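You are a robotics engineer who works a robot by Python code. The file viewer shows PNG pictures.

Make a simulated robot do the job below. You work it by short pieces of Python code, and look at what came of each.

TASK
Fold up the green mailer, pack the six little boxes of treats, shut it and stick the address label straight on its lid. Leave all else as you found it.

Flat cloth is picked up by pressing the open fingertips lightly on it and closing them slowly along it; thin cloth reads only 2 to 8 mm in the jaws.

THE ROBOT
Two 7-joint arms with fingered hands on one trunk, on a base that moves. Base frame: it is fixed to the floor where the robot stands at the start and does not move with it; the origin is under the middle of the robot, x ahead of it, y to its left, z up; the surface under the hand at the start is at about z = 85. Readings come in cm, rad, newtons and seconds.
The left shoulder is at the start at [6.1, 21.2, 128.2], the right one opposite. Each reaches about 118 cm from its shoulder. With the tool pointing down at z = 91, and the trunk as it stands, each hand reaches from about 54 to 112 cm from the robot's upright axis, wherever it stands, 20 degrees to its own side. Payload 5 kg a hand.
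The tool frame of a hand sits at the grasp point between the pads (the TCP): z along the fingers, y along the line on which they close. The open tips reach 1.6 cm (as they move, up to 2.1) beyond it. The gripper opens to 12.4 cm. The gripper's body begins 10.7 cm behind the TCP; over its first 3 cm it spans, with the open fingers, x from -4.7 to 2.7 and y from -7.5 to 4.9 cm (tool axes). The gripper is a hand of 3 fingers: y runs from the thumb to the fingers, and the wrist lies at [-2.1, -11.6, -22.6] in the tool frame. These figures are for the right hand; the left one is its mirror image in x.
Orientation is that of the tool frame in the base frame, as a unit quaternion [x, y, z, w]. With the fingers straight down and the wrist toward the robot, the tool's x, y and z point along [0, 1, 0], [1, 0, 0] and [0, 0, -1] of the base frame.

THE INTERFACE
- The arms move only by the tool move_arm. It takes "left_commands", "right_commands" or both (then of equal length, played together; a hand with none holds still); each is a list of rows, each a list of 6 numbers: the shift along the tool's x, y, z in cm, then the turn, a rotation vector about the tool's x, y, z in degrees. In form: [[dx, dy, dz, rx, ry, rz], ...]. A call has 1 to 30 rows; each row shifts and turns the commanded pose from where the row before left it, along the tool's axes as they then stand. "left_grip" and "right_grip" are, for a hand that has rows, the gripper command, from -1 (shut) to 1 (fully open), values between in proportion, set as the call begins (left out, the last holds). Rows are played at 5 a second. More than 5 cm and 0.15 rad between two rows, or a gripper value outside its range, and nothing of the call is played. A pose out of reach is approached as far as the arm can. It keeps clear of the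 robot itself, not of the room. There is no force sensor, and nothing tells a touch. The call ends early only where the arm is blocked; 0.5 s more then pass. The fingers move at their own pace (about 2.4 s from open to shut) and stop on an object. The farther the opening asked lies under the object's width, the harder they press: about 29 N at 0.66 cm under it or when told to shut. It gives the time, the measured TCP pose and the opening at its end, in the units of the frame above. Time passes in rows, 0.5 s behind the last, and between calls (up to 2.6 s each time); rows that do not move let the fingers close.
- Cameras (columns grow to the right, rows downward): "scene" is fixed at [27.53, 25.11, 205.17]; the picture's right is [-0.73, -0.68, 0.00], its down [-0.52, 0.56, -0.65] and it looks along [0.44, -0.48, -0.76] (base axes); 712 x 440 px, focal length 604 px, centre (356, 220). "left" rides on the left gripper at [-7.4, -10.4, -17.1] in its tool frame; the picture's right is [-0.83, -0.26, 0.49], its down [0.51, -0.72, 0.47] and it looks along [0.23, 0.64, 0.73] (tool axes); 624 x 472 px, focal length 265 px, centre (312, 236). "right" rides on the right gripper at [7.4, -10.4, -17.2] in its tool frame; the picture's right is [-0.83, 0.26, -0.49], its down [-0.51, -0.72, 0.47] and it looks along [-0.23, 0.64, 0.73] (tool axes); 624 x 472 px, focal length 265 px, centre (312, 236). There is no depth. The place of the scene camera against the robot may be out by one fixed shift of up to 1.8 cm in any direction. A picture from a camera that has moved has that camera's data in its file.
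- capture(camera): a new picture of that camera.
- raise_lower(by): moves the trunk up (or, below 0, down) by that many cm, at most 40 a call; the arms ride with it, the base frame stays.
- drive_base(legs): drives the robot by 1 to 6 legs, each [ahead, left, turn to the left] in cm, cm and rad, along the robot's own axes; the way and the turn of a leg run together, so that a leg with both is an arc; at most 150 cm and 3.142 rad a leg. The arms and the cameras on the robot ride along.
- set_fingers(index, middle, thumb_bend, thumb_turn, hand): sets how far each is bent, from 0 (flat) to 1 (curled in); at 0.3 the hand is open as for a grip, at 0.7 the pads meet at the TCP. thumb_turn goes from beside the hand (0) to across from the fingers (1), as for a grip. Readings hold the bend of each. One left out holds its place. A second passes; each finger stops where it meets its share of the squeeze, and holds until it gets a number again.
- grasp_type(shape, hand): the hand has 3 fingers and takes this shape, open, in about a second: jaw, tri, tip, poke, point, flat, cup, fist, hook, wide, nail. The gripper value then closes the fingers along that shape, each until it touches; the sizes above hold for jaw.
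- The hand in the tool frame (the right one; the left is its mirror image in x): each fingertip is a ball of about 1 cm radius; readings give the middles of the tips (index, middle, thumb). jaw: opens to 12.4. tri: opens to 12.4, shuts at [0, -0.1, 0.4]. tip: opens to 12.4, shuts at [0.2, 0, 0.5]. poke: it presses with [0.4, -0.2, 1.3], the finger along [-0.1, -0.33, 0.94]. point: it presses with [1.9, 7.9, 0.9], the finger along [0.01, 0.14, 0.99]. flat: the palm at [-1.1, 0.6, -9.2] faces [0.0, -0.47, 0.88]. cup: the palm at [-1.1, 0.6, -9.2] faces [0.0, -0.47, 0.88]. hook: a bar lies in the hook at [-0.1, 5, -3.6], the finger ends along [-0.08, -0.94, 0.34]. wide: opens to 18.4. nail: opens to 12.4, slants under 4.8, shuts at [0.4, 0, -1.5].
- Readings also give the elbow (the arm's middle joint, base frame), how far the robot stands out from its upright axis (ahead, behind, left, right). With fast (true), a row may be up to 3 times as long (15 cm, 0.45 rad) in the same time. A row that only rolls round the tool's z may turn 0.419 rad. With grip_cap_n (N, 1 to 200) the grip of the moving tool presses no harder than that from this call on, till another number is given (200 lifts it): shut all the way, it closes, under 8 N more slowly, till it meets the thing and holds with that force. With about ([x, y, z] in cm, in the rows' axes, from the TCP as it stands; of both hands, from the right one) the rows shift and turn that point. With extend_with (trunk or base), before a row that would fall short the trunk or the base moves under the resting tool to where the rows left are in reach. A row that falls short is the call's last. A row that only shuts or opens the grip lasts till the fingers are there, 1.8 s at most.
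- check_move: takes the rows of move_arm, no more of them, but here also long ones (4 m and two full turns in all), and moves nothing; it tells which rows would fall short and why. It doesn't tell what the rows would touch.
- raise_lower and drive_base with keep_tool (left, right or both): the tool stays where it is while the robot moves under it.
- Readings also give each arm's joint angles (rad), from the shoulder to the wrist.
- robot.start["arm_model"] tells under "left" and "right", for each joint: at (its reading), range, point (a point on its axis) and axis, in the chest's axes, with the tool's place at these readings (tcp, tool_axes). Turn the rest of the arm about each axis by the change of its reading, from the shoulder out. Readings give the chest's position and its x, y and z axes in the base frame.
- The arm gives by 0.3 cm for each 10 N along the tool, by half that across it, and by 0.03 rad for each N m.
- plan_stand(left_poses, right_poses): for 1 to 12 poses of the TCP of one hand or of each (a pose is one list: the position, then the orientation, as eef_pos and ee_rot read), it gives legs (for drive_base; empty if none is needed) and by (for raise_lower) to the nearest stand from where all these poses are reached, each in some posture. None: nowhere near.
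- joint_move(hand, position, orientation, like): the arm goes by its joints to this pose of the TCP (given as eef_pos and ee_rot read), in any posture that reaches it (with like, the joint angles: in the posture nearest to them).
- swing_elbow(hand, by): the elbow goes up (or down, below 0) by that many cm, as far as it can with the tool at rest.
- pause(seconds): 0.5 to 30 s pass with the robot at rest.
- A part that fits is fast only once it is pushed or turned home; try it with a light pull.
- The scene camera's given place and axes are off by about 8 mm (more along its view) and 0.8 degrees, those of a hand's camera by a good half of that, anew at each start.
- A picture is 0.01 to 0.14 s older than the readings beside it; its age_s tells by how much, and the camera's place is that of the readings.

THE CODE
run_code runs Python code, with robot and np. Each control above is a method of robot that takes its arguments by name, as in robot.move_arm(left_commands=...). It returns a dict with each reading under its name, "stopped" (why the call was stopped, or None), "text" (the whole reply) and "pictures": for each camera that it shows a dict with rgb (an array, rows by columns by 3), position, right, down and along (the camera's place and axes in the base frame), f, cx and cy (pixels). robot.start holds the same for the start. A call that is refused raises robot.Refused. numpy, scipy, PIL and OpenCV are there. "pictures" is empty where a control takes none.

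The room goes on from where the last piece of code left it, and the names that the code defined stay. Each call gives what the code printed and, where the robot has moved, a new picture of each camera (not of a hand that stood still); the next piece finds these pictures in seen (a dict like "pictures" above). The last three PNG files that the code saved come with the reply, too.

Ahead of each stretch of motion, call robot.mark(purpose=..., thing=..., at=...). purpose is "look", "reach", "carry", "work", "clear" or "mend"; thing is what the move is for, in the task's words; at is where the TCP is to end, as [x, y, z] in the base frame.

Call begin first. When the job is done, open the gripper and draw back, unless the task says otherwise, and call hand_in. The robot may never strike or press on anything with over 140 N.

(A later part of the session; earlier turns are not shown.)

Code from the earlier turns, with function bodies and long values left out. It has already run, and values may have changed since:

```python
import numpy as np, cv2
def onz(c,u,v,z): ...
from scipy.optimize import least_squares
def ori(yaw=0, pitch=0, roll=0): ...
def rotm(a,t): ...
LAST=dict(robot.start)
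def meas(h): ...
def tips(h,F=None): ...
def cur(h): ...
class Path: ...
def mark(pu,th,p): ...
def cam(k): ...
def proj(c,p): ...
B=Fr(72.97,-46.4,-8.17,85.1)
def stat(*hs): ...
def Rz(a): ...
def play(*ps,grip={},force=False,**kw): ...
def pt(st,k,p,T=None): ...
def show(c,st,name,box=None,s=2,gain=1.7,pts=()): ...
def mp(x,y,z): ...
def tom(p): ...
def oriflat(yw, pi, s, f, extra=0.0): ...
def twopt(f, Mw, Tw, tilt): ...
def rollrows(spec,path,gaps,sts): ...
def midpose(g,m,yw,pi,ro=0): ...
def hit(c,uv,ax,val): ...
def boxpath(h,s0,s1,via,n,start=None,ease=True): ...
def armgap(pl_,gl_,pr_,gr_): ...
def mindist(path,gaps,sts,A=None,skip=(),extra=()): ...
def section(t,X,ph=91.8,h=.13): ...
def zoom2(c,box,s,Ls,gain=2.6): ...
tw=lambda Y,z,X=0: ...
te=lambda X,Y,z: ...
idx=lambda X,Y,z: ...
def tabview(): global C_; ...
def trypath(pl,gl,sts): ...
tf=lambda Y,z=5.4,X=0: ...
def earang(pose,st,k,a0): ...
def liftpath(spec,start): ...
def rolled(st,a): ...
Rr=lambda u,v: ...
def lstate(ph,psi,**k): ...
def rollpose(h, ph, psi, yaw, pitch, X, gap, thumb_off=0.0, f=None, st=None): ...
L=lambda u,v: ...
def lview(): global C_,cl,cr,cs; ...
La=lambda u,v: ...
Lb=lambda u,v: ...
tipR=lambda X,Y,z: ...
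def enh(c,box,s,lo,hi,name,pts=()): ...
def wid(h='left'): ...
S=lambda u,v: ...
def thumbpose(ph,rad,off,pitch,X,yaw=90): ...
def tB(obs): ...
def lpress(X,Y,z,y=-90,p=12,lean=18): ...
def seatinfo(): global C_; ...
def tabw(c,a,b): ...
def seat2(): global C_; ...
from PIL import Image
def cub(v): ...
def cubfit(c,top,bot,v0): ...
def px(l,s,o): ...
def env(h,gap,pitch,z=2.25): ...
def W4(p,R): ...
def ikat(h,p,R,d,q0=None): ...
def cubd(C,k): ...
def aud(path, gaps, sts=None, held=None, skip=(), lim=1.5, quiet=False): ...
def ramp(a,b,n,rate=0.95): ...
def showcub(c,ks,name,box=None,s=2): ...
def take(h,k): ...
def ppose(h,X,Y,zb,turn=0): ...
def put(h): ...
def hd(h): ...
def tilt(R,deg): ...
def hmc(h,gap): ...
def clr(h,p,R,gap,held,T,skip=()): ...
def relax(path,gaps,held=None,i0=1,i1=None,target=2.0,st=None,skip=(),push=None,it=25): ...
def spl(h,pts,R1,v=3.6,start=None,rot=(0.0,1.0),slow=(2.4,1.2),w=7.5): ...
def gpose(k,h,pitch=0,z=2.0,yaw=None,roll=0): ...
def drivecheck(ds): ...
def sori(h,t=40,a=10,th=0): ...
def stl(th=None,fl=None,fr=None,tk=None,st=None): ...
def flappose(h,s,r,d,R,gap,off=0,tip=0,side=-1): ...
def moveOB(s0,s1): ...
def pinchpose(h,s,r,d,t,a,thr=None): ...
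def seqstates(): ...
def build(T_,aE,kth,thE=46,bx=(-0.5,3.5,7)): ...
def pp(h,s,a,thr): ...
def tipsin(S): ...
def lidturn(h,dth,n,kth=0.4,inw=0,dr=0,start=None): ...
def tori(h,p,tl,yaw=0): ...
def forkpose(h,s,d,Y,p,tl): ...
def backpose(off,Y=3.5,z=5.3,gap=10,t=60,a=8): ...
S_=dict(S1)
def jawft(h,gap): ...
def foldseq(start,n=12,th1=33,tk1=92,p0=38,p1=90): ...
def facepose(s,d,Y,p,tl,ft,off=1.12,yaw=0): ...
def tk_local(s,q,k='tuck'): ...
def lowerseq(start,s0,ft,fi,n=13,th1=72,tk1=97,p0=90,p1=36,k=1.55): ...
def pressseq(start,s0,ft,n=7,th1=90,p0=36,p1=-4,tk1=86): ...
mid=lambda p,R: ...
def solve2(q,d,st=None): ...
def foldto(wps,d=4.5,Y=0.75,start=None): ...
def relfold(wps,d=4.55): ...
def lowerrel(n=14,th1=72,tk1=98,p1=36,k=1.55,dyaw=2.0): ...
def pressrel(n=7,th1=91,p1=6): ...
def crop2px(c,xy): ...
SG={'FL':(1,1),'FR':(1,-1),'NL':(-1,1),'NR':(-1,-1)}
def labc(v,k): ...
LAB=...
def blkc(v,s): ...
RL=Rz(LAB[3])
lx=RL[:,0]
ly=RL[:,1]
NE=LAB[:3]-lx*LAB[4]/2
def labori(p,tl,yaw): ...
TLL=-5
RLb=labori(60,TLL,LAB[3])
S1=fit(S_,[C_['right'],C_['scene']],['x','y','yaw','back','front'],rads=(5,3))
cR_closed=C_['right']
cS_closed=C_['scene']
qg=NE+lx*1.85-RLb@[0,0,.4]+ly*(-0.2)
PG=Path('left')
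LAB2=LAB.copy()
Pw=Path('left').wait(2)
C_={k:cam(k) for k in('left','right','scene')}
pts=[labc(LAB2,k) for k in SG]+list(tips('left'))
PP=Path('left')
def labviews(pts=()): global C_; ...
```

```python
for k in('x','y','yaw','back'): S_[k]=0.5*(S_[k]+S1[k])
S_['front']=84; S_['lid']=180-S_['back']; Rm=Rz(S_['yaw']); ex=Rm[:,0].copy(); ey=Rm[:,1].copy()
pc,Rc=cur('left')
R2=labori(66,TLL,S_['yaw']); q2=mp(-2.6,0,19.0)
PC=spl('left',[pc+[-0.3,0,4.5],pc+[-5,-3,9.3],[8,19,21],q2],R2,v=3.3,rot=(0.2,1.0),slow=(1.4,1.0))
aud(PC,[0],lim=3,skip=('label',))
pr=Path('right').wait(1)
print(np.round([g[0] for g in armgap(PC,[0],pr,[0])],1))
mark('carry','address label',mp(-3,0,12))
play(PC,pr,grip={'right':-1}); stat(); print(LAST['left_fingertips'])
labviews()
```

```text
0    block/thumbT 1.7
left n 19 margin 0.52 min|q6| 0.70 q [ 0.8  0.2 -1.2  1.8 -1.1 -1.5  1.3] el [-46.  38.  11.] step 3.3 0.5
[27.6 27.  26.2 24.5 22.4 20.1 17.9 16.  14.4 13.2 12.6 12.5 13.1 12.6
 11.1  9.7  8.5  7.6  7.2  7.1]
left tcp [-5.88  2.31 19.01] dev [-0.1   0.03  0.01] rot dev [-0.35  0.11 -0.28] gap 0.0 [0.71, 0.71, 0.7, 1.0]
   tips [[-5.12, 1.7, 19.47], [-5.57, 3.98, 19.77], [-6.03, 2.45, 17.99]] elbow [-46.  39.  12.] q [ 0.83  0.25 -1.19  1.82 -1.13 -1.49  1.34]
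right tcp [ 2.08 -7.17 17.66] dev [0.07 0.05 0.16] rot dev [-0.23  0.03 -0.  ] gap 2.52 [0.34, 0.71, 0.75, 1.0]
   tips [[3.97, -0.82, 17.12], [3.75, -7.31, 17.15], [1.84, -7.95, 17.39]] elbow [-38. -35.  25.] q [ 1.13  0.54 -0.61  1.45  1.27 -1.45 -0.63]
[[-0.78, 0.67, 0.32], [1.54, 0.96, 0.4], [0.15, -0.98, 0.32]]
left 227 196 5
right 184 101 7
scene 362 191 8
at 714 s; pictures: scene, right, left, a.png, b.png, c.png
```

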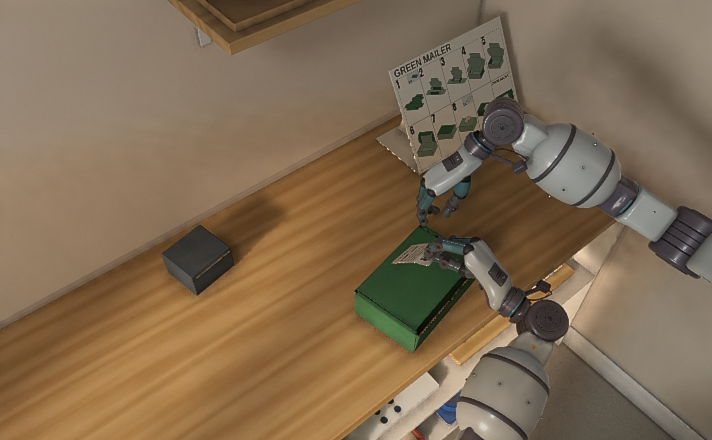

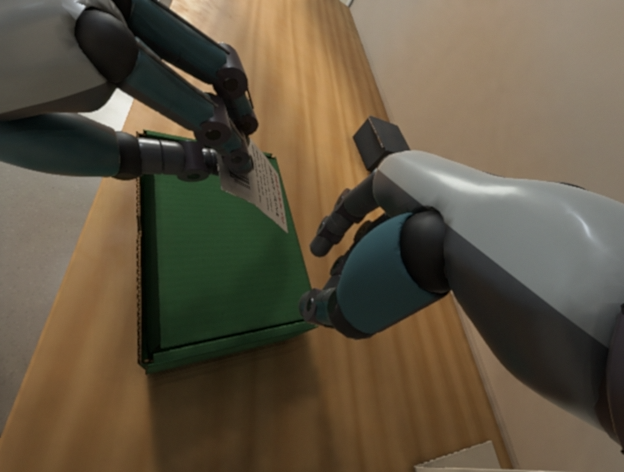

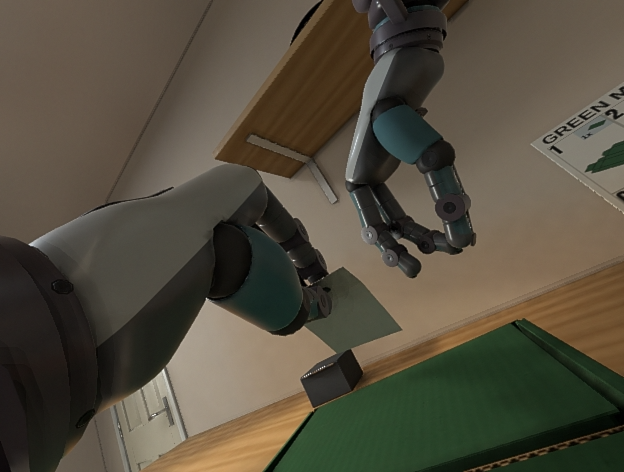

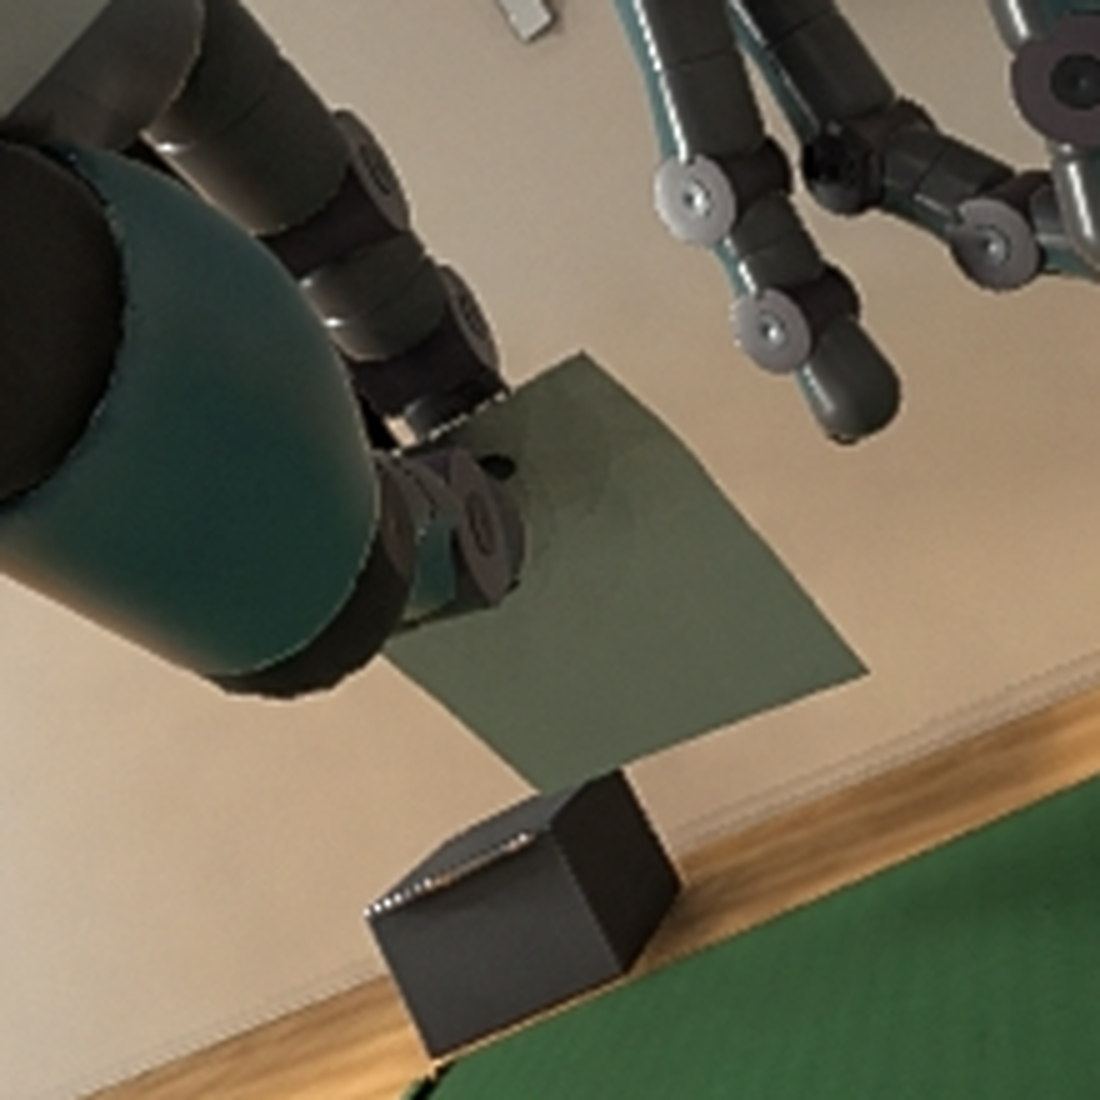

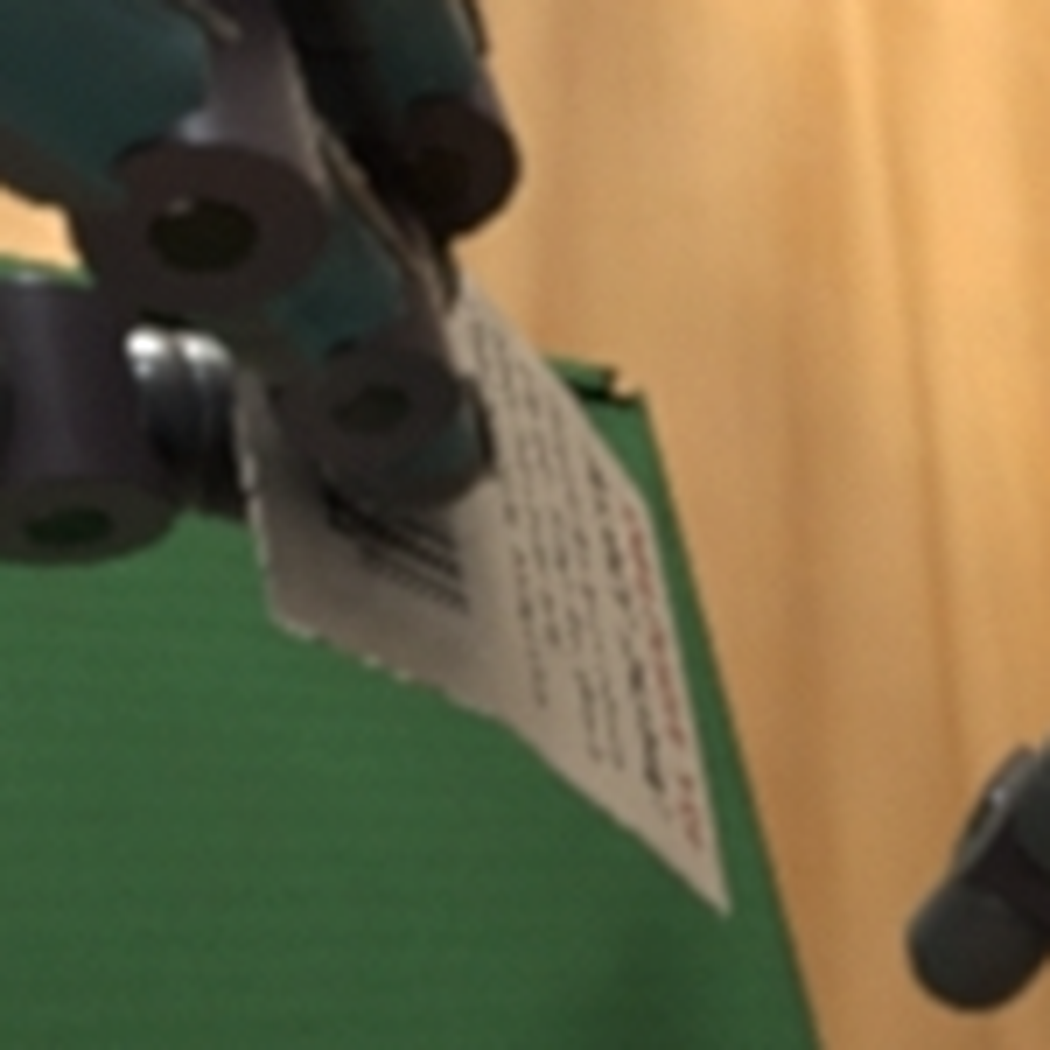

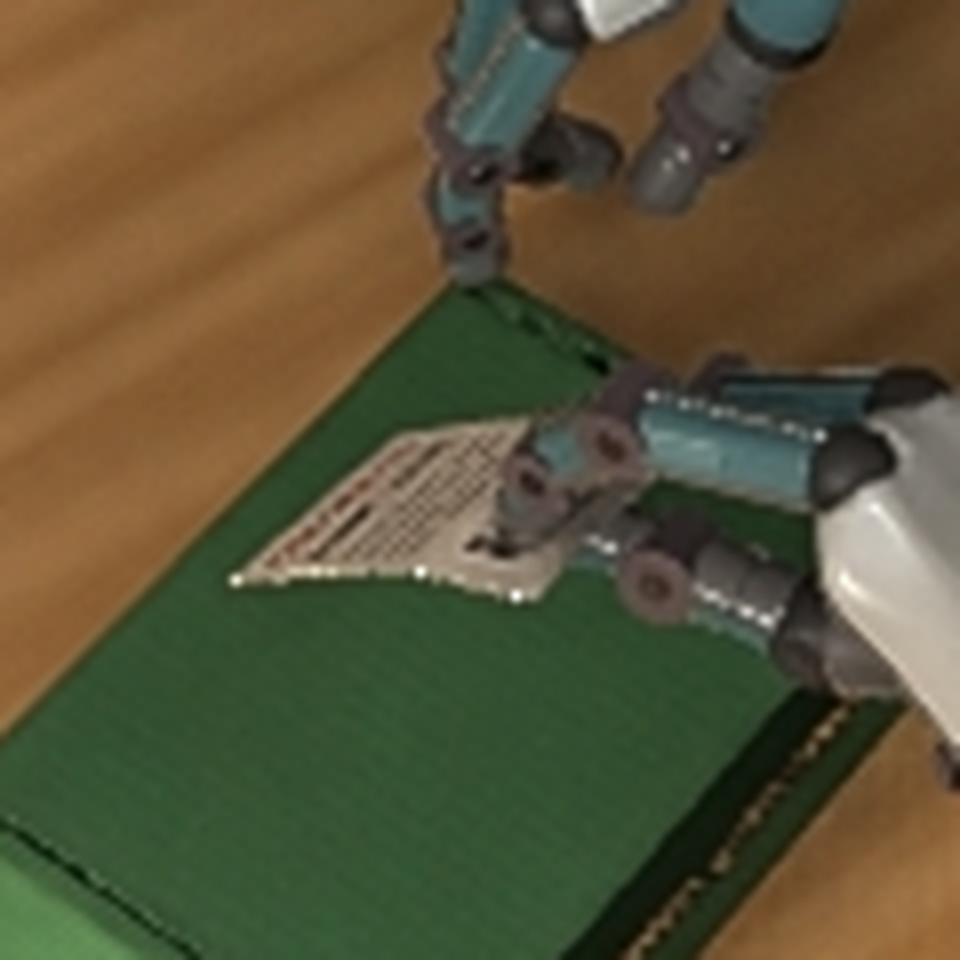

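```python
cH={k:C_[k] for k in C_}
o={'left':(np.array([227,196]),5),'right':(np.array([184,101]),7),'scene':(np.array([362,191]),8)}
px=lambda k,xy:o[k][0]+np.array(xy)/o[k][1]
obs={'NR':[('left',(585,350)),('right',(277,617))],'FR':[('left',(871,672)),('right',(731,917)),('scene',(396,436))],'FL':[('left',(542,794)),('right',(647,503)),('scene',(232,581))]}
def tri2(ob,cams):
    r=least_squares(lambda p:np.concatenate([proj(cams[k],B.w(p))-u for k,u in ob]),mp(0,0,12)); return r.x,r.fun
LC={}
for n,ob in obs.items():
    p,f=tri2([(k,px(k,xy)) for k,xy in ob],cH); LC[n]=p; print(n,tom(p).round(2),f.round(1))
e=LC['FL']-LC['FR']; print('far edge',np.linalg.norm(e),(e@Rm).round(2),'NR-FR',np.linalg.norm(LC['NR']-LC['FR']))
print('tips',tom(tips('left')).round(2))
# lid corners in the right and scene pictures
enh(cH['right'],(130,120,200,170),12,0,140,'a.png',[proj(cH['right'],B.w(pt(S_,'lid',p))) for p in[(32,11.7)]])
W=Image.new('RGB',(1500,1000))
for i,p in enumerate([(32,11.7),(16.05,11.7),(32,-11.7),(16.05,-11.7)]):
    u=proj(cR_closed,B.w(pt(S_,'lid',p))); x0,y0=int(u[0])-20,int(u[1])-20; print(p,x0,y0)
    W.paste(enh(cR_closed,(x0,y0,x0+40,y0+40),12,0,130,'t.png',[u]),(500*(i%2),500*(i//2)))
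W.save('b.png')
```

```text
NR [-3.96 -3.56 19.25] [-0.4 -0.   0.1  0.4]
FR [ 4.95 -3.03 12.13] [ 0.6 -0.3 -0.1 -0.5 -0.2  0.7]
FL [ 4.96  4.58 12.86] [ 0.2 -0.5  0.2  0.   0.1  1.5]
far edge 7.645936270531223 [0.01 7.61 0.73] NR-FR 11.410863378135788
tips [[-2.07 -0.7  19.47]
 [-2.05  1.62 19.77]
 [-2.82  0.22 17.99]]
(32, 11.7) 135 119
(16.05, 11.7) 257 141
(32, -11.7) 145 326
(16.05, -11.7) 299 294
at 714 s; pictures: a.png, t.png, b.png
```

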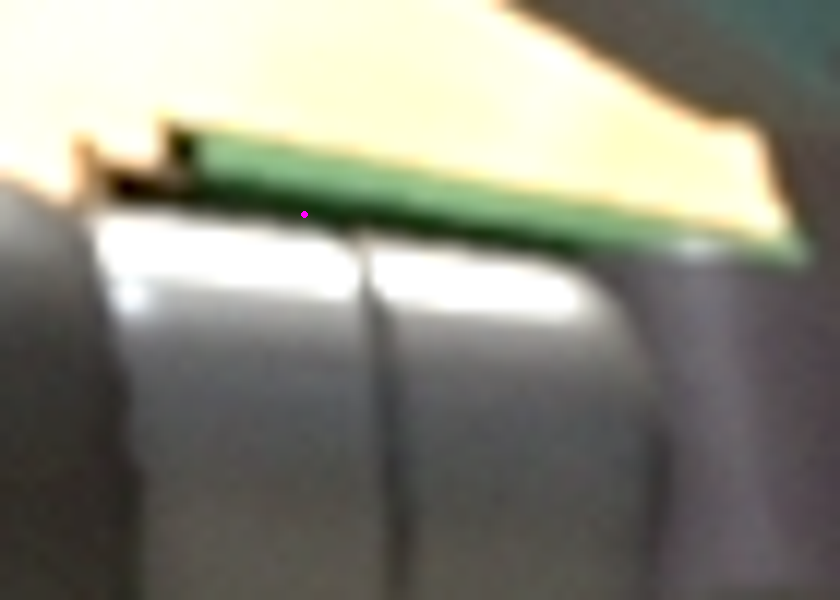

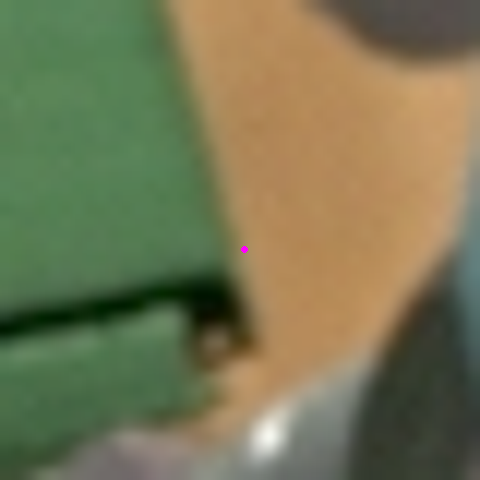

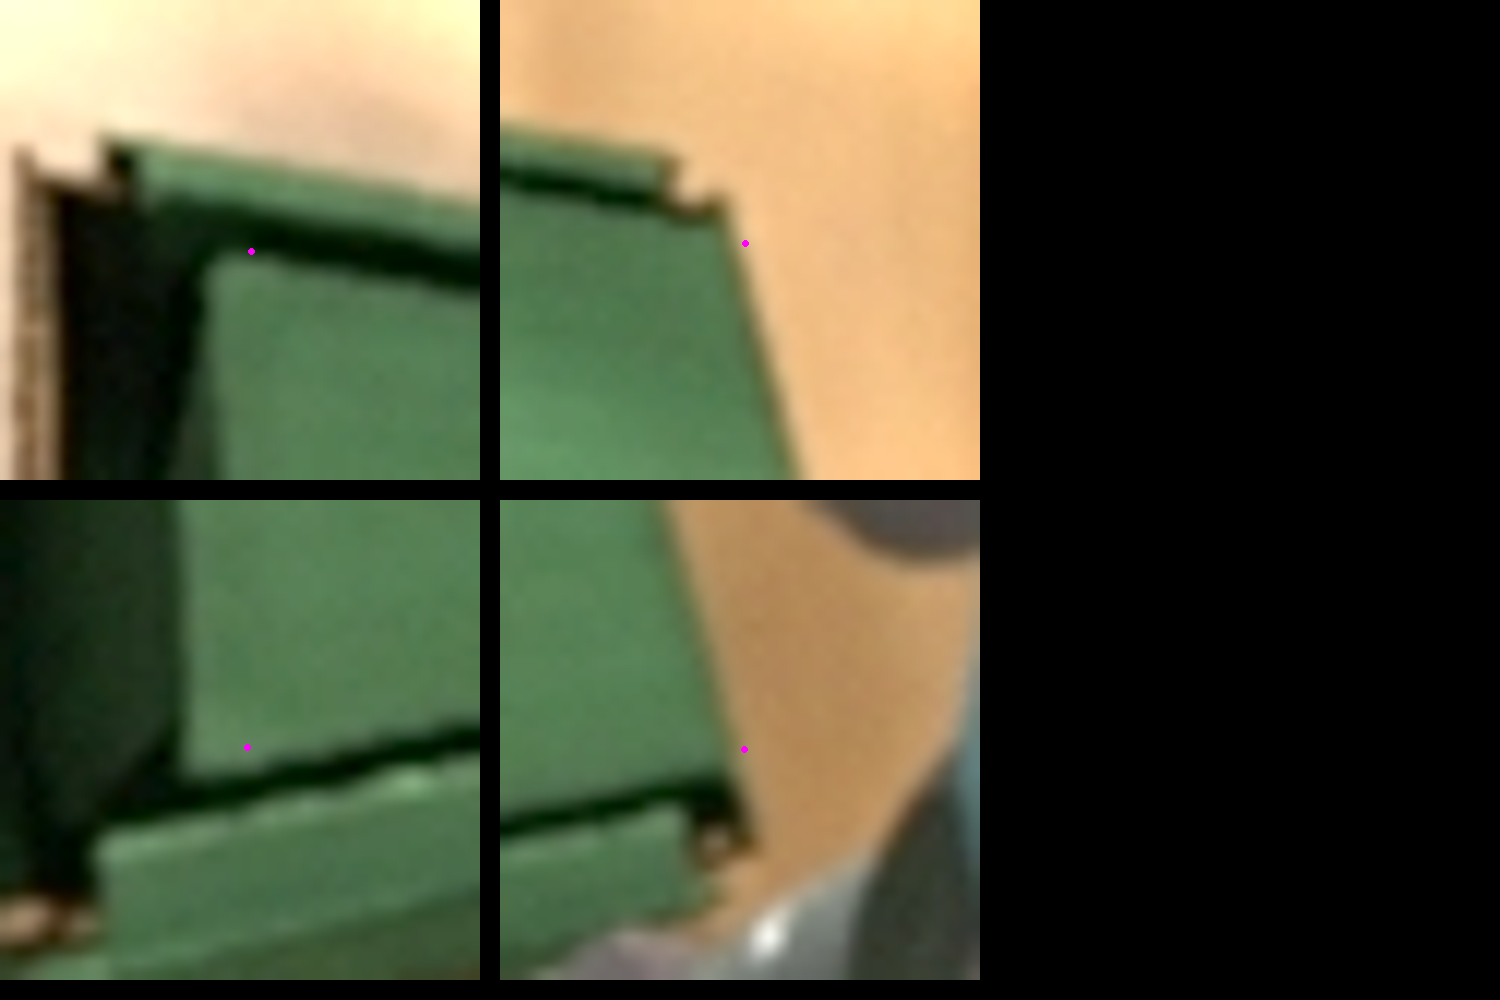

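```python
lidpx=[((-1,1),(152.25,140.9)),((1,1),(275.7,159.75)),((-1,-1),(160.25,349.2)),((1,-1),(318.3,316.7))]
def lidc(v,s): return np.array(v[:3])+Rz(v[3])@rotm([0,-1,0],np.radians(v[4]))@[s[0]*v[5]/2,s[1]*v[6]/2,0]
f=lambda v:np.r_[np.concatenate([proj(cR_closed,B.w(lidc(v,s)))-u for s,u in lidpx]),(v[2]-8.0)*5,(v[5]-16.1)*3,(v[6]-23.5)*3]
r=least_squares(f,[*mp(1,0,8),11.6,0,16.1,23.5]); LID=r.x; print(LID.round(2),r.fun.round(1),tom(LID[:3]).round(2),S_['yaw'])
for s,u in lidpx: print(s,tom(B.l(onz(cR_closed,u,85.1+8.05))).round(2))
show(cS_closed,None,'c.png',(345,215,495,360),7,gain=1.8,pts=[lidc(LID,s) for s,u in lidpx])
show(cH['left'],None,'a.png',(250,290,624,472),4,gain=2,pts=[lidc(LID,s) for s,u in lidpx])
```

```text
[-2.7   2.85  7.98 11.58  1.74 15.95 23.52] [ 0.1 -0.2  0.3  0.2 -0.1  0.5 -0.2 -0.6 -0.1 -0.4  0.1] [ 0.52 -0.07  7.98] 11.66611912651453
Traceback (most recent call last):
  File "code351", line 5, in <module>
    for s,u in lidpx: print(s,tom(B.l(onz(cR_closed,u,85.1+8.05))).round(2))
                                      ~~~^^^^^^^^^^^^^^^^^^^^^^^
TypeError: onz() missing 1 required positional argument: 'z'
at 714 s; pictures: none, as the robot has not moved
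```

```python
show(cS_closed,None,'c.png',(345,215,495,360),7,gain=1.8,pts=[lidc(LID,s) for s,u in lidpx])
show(cH['left'],None,'a.png',(250,290,624,472),4,gain=2,pts=[lidc(LID,s) for s,u in lidpx])
print([tom(lidc(LID,s)).round(2) for s,u in lidpx])
```

```text
[array([-7.43, 11.71,  7.73]), array([ 8.51, 11.68,  8.22]), array([ -7.47, -11.82,   7.73]), array([  8.48, -11.84,   8.22])]
at 714 s; pictures: c.png, a.png
```

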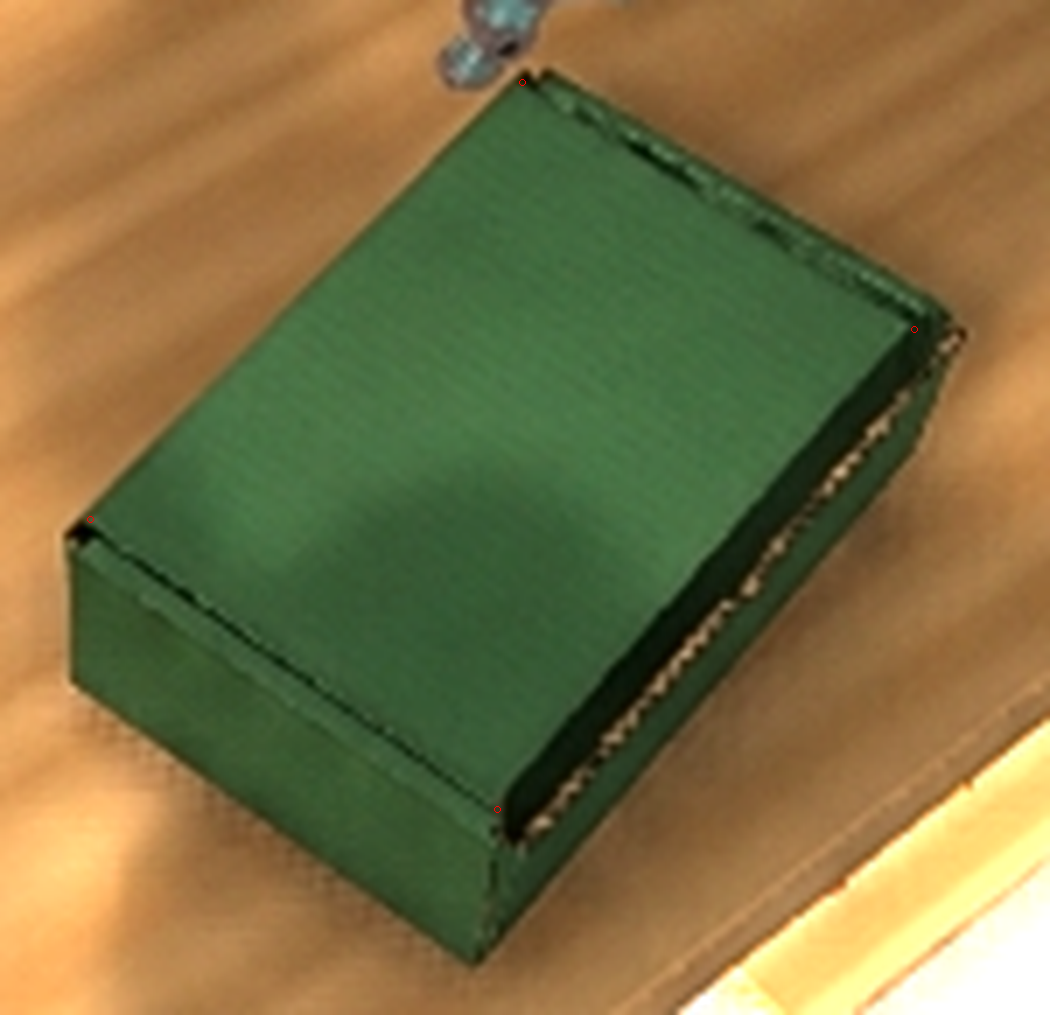

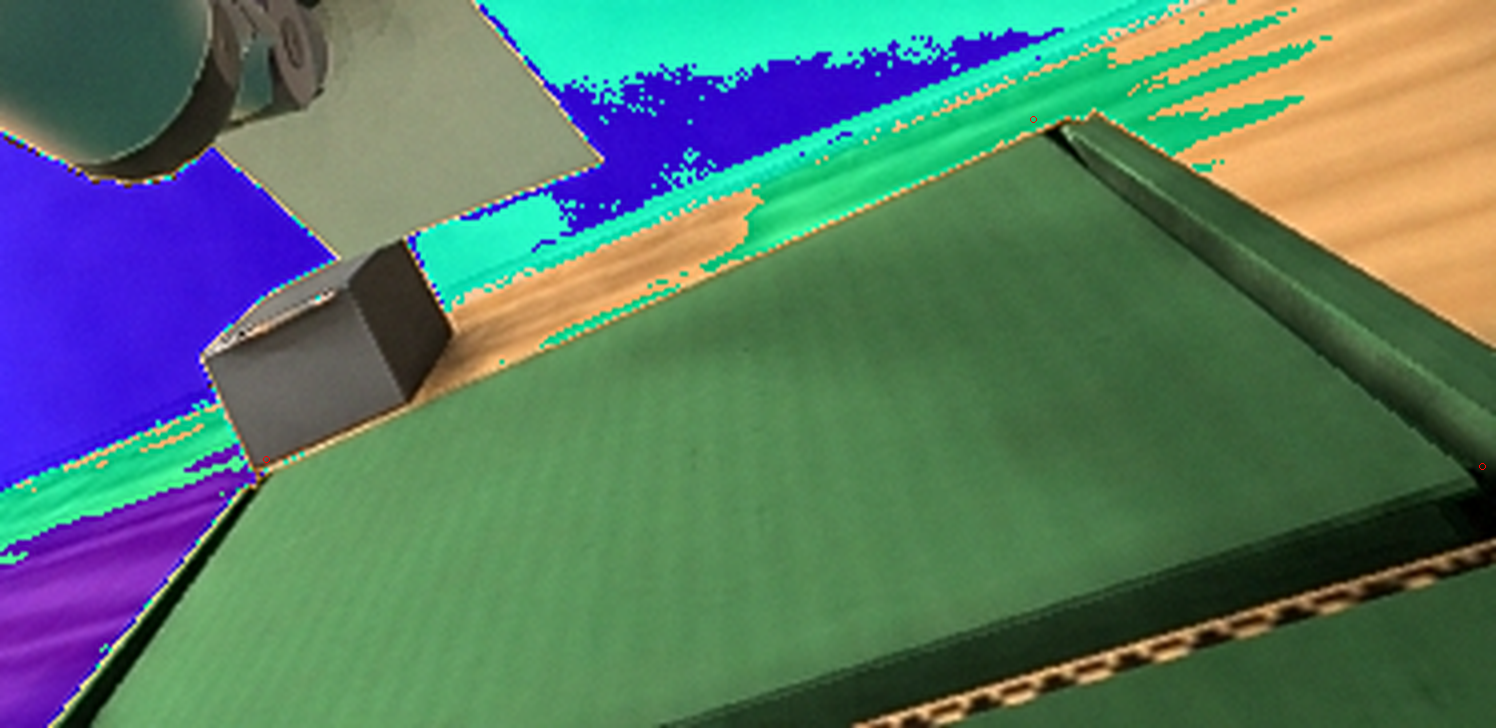

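```python
lidL=[((1,-1),(510.75,324.5)),((1,1),(315.5,410)),((-1,-1),(618.75,410.25))]
lidS=[((1,-1),(345+522/7,215+80/7)),((-1,-1),(345+908/7,215+327/7)),((-1,1),(345+500/7,215+808/7)),((1,1),(345+88/7,215+524/7))]
f=lambda v:np.r_[np.concatenate([proj(cR_closed,B.w(lidc(v,s)))-u for s,u in lidpx]+[proj(cH['left'],B.w(lidc(v,s)))-u for s,u in lidL]+[proj(cS_closed,B.w(lidc(v,s)))-u for s,u in lidS]),(v[5]-16.1)*3,(v[6]-23.5)*3]
r=least_squares(f,LID); LID=r.x; print(LID.round(2),r.fun.round(1),tom(LID[:3]).round(2))
RLID=Rz(LID[3])@rotm([0,-1,0],np.radians(LID[4])); onlid=lambda x,y,z=0:LID[:3]+RLID@[x,y,z]
pc,Rc=cur('left'); pm=B.l(meas('left')[0])
FE=0.5*(LC['FL']+LC['FR']); relFE=FE-pm
Q=Rz(LID[3]-S_['yaw'])@rotm(ex,np.radians(-5.5))
Rh=Q@Rc; ph=onlid(5.72,0,1.0)-Q@relFE
print(tom(pc),tom(ph),(Q@relFE)@Rm)
PH=Path('left'); PH.to(ph,Rh,n=3); aud(PH,[0],lim=3)
play(PH); stat('left')
labviews([onlid(5.72,3.8),onlid(5.72,-3.8),onlid(-5.72,3.8),onlid(-5.72,-3.8),onlid(5.72,3.8,1),onlid(5.72,-3.8,1)])
```

```text
[-2.68  3.01  7.72 11.68  0.69 16.01 23.64] [ 0.1 -0.7 -0.6  0.9  0.5 -0.5 -1.5 -0.9 -0.9 -0.5  1.4 -1.3  0.9 -0.7
 -0.7  1.4  0.5  0.7 -1.   1.2 -0.6  0.8 -0.3  0.4] [0.58 0.09 7.72]
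[-2.6 -0.  19. ] [-1.36 -0.01 15.34] [ 7.65  0.1  -6.55]
left n 3 margin 0.51 min|q6| 1.48 q [ 0.8  0.2 -1.2  1.7 -1.2 -1.5  1.5] el [-47.  38.  11.] step 1.3 1.8
left tcp [-4.66  2.71 15.43] dev [-0.1   0.19  0.09] rot dev [-0.35 -0.15  0.08] gap 0.0 [0.71, 0.71, 0.7, 1.0]
   tips [[-3.95, 2.15, 15.69], [-4.45, 4.4, 15.89], [-4.79, 2.76, 14.4]] elbow [-47.  38.  11.] q [ 0.81  0.24 -1.19  1.73 -1.17 -1.49  1.51]
left 225 196 5
right 183 123 7
scene 355 199 8
at 717 s; pictures: scene, right, left, a.png, b.png, c.png
```

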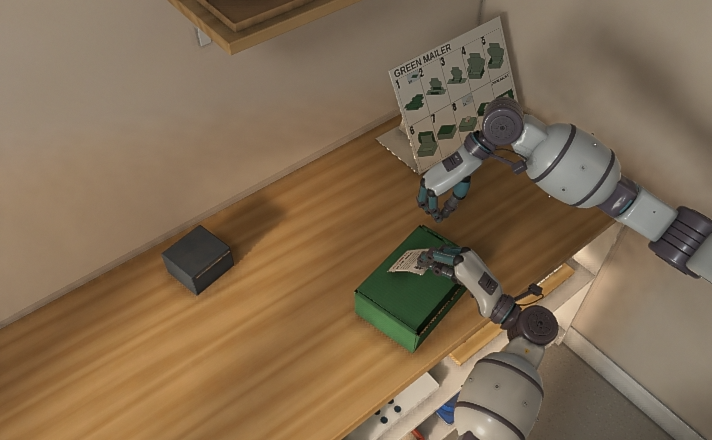

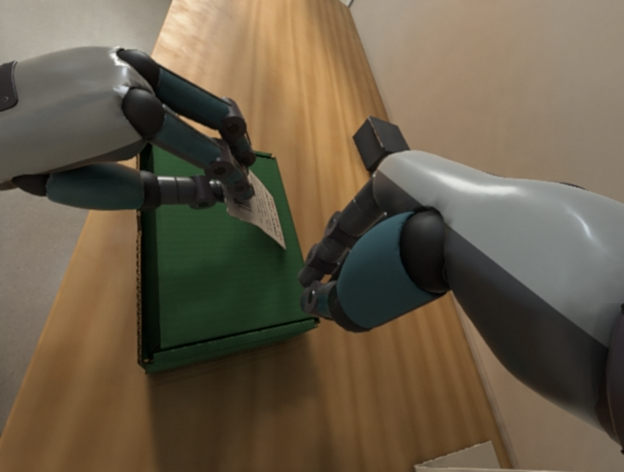

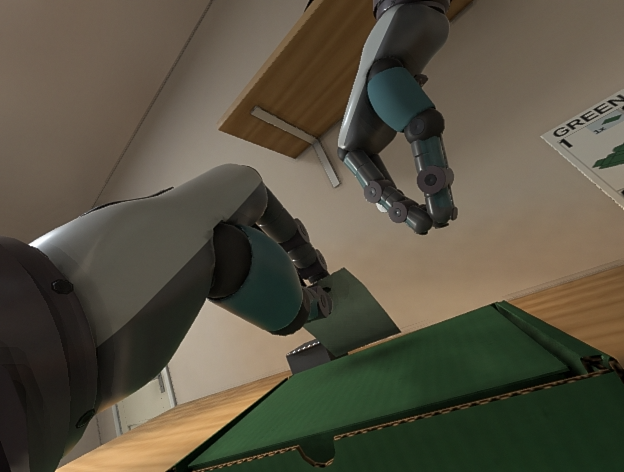

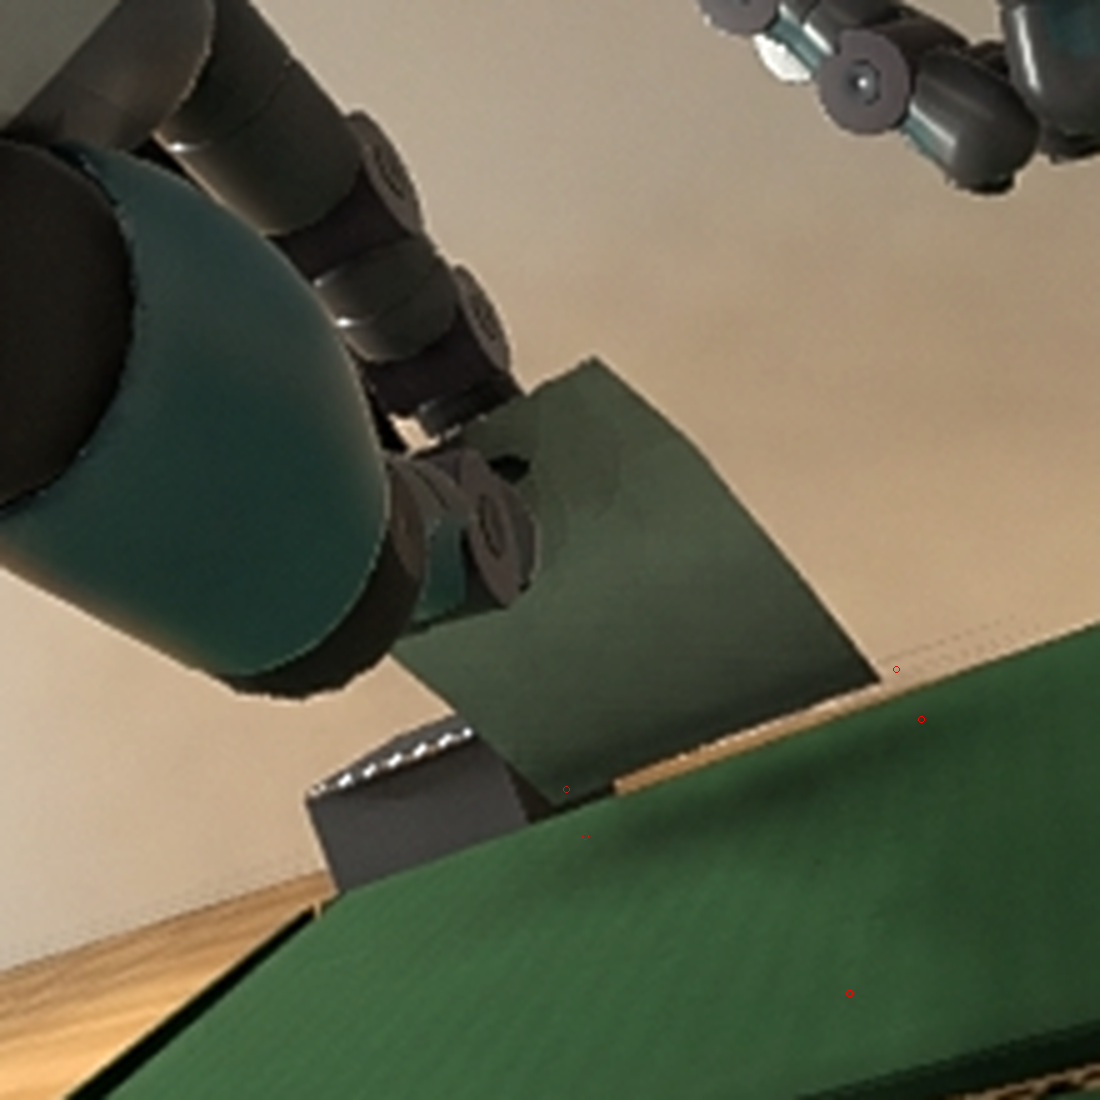

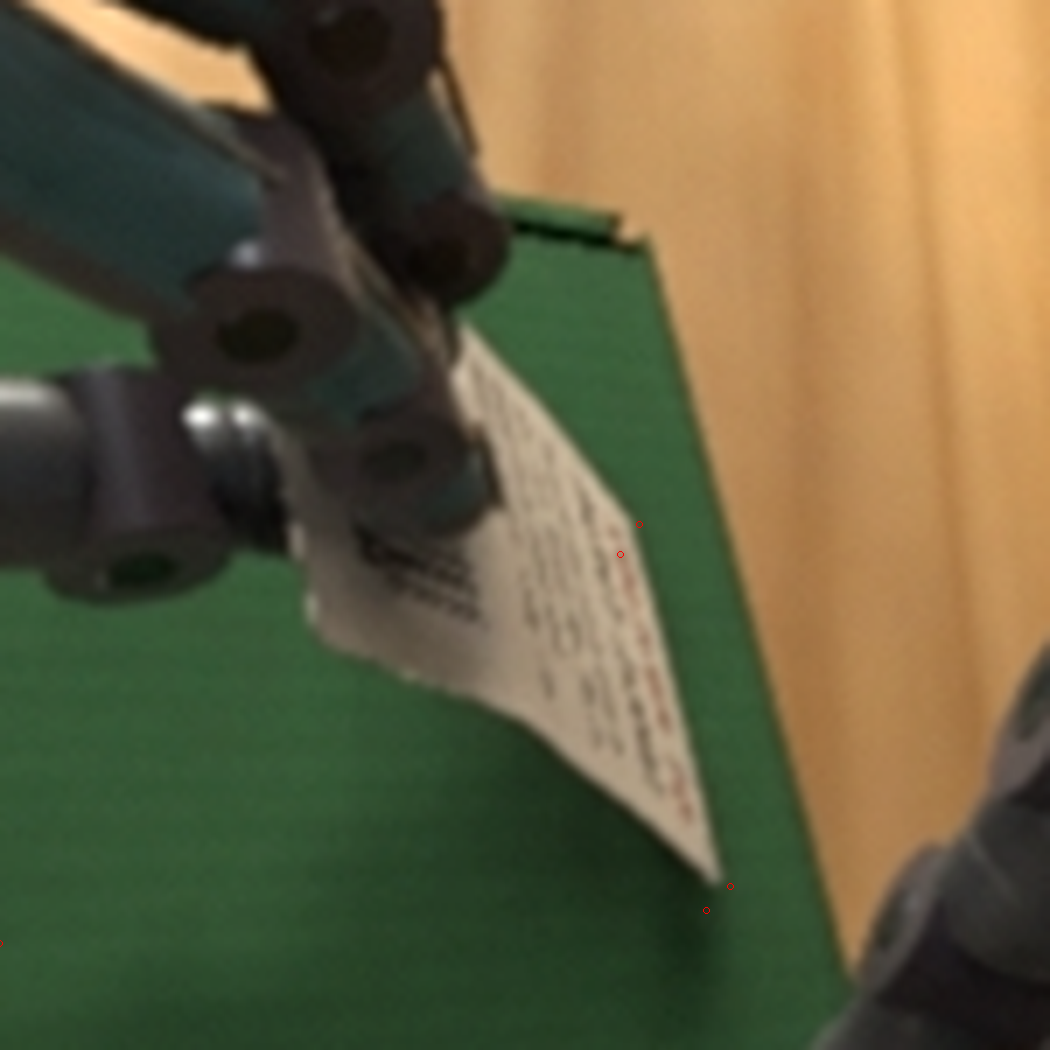

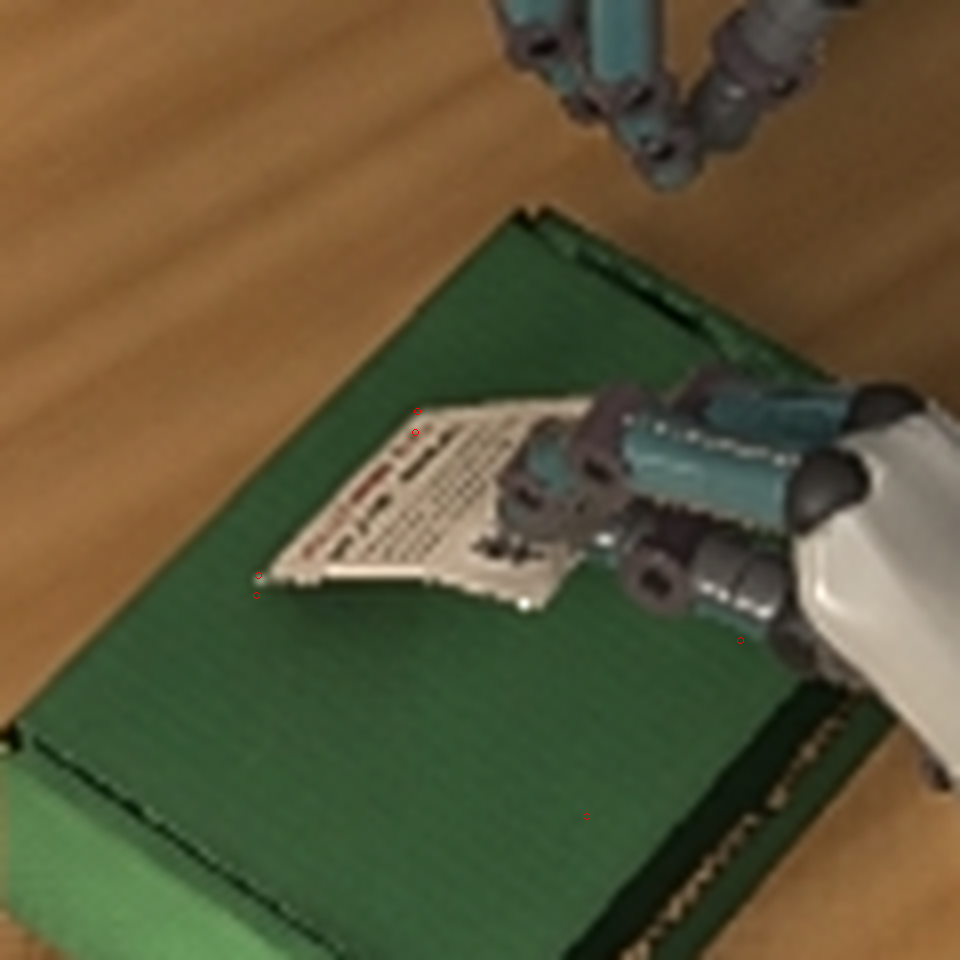

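```python
o={'left':(np.array([225,196]),5),'right':(np.array([183,123]),7),'scene':(np.array([355,199]),8)}
obs={'NR':[('left',(595,356)),('right',(316,636))],'FR':[('left',(883,681)),('right',(723,887)),('scene',(419,411))],'FL':[('left',(555,805)),('right',(631,517)),('scene',(254,583))]}
tolid=lambda p:(np.asarray(p)-LID[:3])@RLID
for n,ob in obs.items():
    p,f=tri2([(k,px(k,xy)) for k,xy in ob],C_); LC[n]=p; print(n,tolid(p).round(2),f.round(1))
print('tips',tolid(tips('left')).round(2),LAST['right_fingertips'],LAST['right_bend'])
pc,Rc=cur('left'); pm=B.l(meas('left')[0]); print('mid',tolid(mid(pm,Rc)).round(2))
```

```text
NR [-3.21 -3.51  8.17] [ 0.1  0.  -0.  -0.2]
FR [ 5.63 -3.61  0.92] [ 1.2 -0.5 -0.3 -1.2 -0.4  1. ]
FL [5.67 4.12 0.81] [ 0.3 -0.2 -0.1 -0.1 -0.1  0.5]
tips [[-1.33 -0.59  7.99]
 [-1.36  1.72  8.19]
 [-2.04  0.18  6.71]] [[0.97, 0.73, 0.53], [-1.63, 0.61, 0.53], [-0.05, -0.98, 0.36]] [0.7, 0.71, 0.7, 1.0]
mid [-1.55  0.13  7.57]
at 717 s; pictures: none, as the robot has not moved
```

```python
S_.update(x=-3.2,y=2.9,yaw=LID[3],back=86,front=84); S_['lid']=180.7-S_['back']; Rm=Rz(S_['yaw']); ex=Rm[:,0].copy(); ey=Rm[:,1].copy(); S_['z']=-0.15
pc,Rc=cur('left'); devL=B.l(meas('left')[0])-pc
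PLa=Path('left')
for x,z,dp in[(-1.5,6.7,0),(-1.95,5.8,-1.5),(-2.35,4.9,-3),(-2.65,4.15,-4.5),(-2.8,3.65,-5.5)]:
    R=Rz(0.4)@rotm(ex,np.radians(0.5))@rotm(-ey,np.radians(dp))@Rc; PLa.P.append((onlid(x,-0.1,z)-R@[0,0,.4]-devL*0.6,R))
aud(PLa,[0],lim=1.5)
ftR=np.array(LAST['right_fingertips'])
RP=Rz(S_['yaw']+55)@rotm([1,0,0],np.radians(12))@ori(0,0); print((ftR@RP.T@Rm).round(2))
presspose=lambda x,y,z,R=None,i=1:(onlid(x,y,z)-(RP if R is None else R)@ftR[i],RP if R is None else R)
PRa=spl('right',[presspose(4.9,-4,6.5)[0],presspose(4.7,0,2.8)[0]],RP,v=2.6,slow=(2,1.2))
aud(PRa,[0],lim=1.5)
PT=Path('right'); PT.P=PRa.P+[presspose(4.7,0,0.55)]
print(np.round([g[0] for g in armgap(PLa,[0],PT,[0])],1))
```

```text
5    lid/thumb2 1.4 tuck/thumb2 1.4 front/thumb2 1.5
left n 5 margin 0.52 min|q6| 1.48 q [ 0.8  0.2 -1.2  1.7 -1.1 -1.5  1.5] el [-48.  37.  10.] step 1.0 1.5
[[-0.45  1.21 -0.32]
 [ 1.57 -0.35 -0.86]
 [-0.58 -0.79 -0.36]]
right n 6 margin 0.55 min|q6| 1.44 q [ 1.1  0.4 -0.7  1.3  1.3 -1.4 -0.5] el [-37. -28.  23.] step 2.5 2.7
[7.2 5.6 4.2 3.5 3.1 2.6 2.2 2.2]
at 717 s; pictures: none, as the robot has not moved
```

```python
RP=Rz(S_['yaw']+72)@rotm([0,-1,0],np.radians(5))@rotm([1,0,0],np.radians(12))@ori(0,0); print((ftR@RP.T@Rm).round(2))
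PRa=spl('right',[presspose(4.9,-4,6.5)[0],presspose(4.7,0,2.8)[0]],RP,v=2.6,slow=(2,1.2))
aud(PRa,[0],lim=1.5)
PT=Path('right'); PT.P=PRa.P+[presspose(4.7,0,0.55)]
g=armgap(PLa,[0],PT,[0]); print(g[-1],np.round([a[0] for a in g],1))
assert min(a[0] for a in g)>2.3
mark('carry','address label',PLa.P[-1][0])
play(PLa,PRa); stat()
def lidviews(pts=None):
    global C_,o
    C_={k:cam(k) for k in('left','right','scene')}; o={}
    pts=[onlid(a*5.72,b*3.8) for a in(1,-1) for b in(1,-1)] if pts is None else pts
    for k,n,r,s in(('left','a.png',110,5),('right','b.png',110,5),('scene','c.png',60,8)):
        u=proj(C_[k],B.w(onlid(0,0,1))).astype(int); hh,ww=C_[k]['rgb'].shape[:2]; x0=int(np.clip(u[0]-r,0,ww-2*r)); y0=int(np.clip(u[1]-r,0,hh-2*r)); o[k]=(np.array([x0,y0]),s)
        show(C_[k],None,n,(x0,y0,x0+2*r,y0+2*r),s,gain=1.3,pts=pts)
lidviews()
```

```text
[[-0.77  1.05 -0.25]
 [ 1.62  0.19 -0.8 ]
 [-0.32 -0.89 -0.45]]
right n 6 margin 0.46 min|q6| 1.45 q [ 1.2  0.3 -0.7  1.2  1.4 -1.6 -0.9] el [-35. -26.  24.] step 2.4 4.8
(3.3, 'indexT', 'thumb3') [7.2 5.6 4.2 3.3 2.9 2.9 2.9 3.3]
left tcp [-5.71  2.15 11.64] dev [-0.    0.02  0.17] rot dev [-0.25 -0.64 -0.41] gap 0.0 [0.71, 0.71, 0.7, 1.0]
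   tips [[-4.98, 1.58, 11.85], [-5.46, 3.84, 12.06], [-5.93, 2.19, 10.62]] elbow [-48.  38.  10.] q [ 0.77  0.23 -1.19  1.72 -1.11 -1.49  1.5 ]
right tcp [ 0.37  3.3  11.44] dev [ 0.02 -0.14  0.07] rot dev [-0.01 -0.37  0.08] gap 0.01 [0.71, 0.71, 0.7, 1.0]
   tips [[-0.63, 3.92, 11.2], [1.88, 3.58, 10.8], [0.23, 2.55, 11.14]] elbow [-35. -26.  24.] q [ 1.16  0.34 -0.65  1.16  1.44 -1.55 -0.9 ]
at 719 s; pictures: scene, right, left, a.png, b.png, c.png
```

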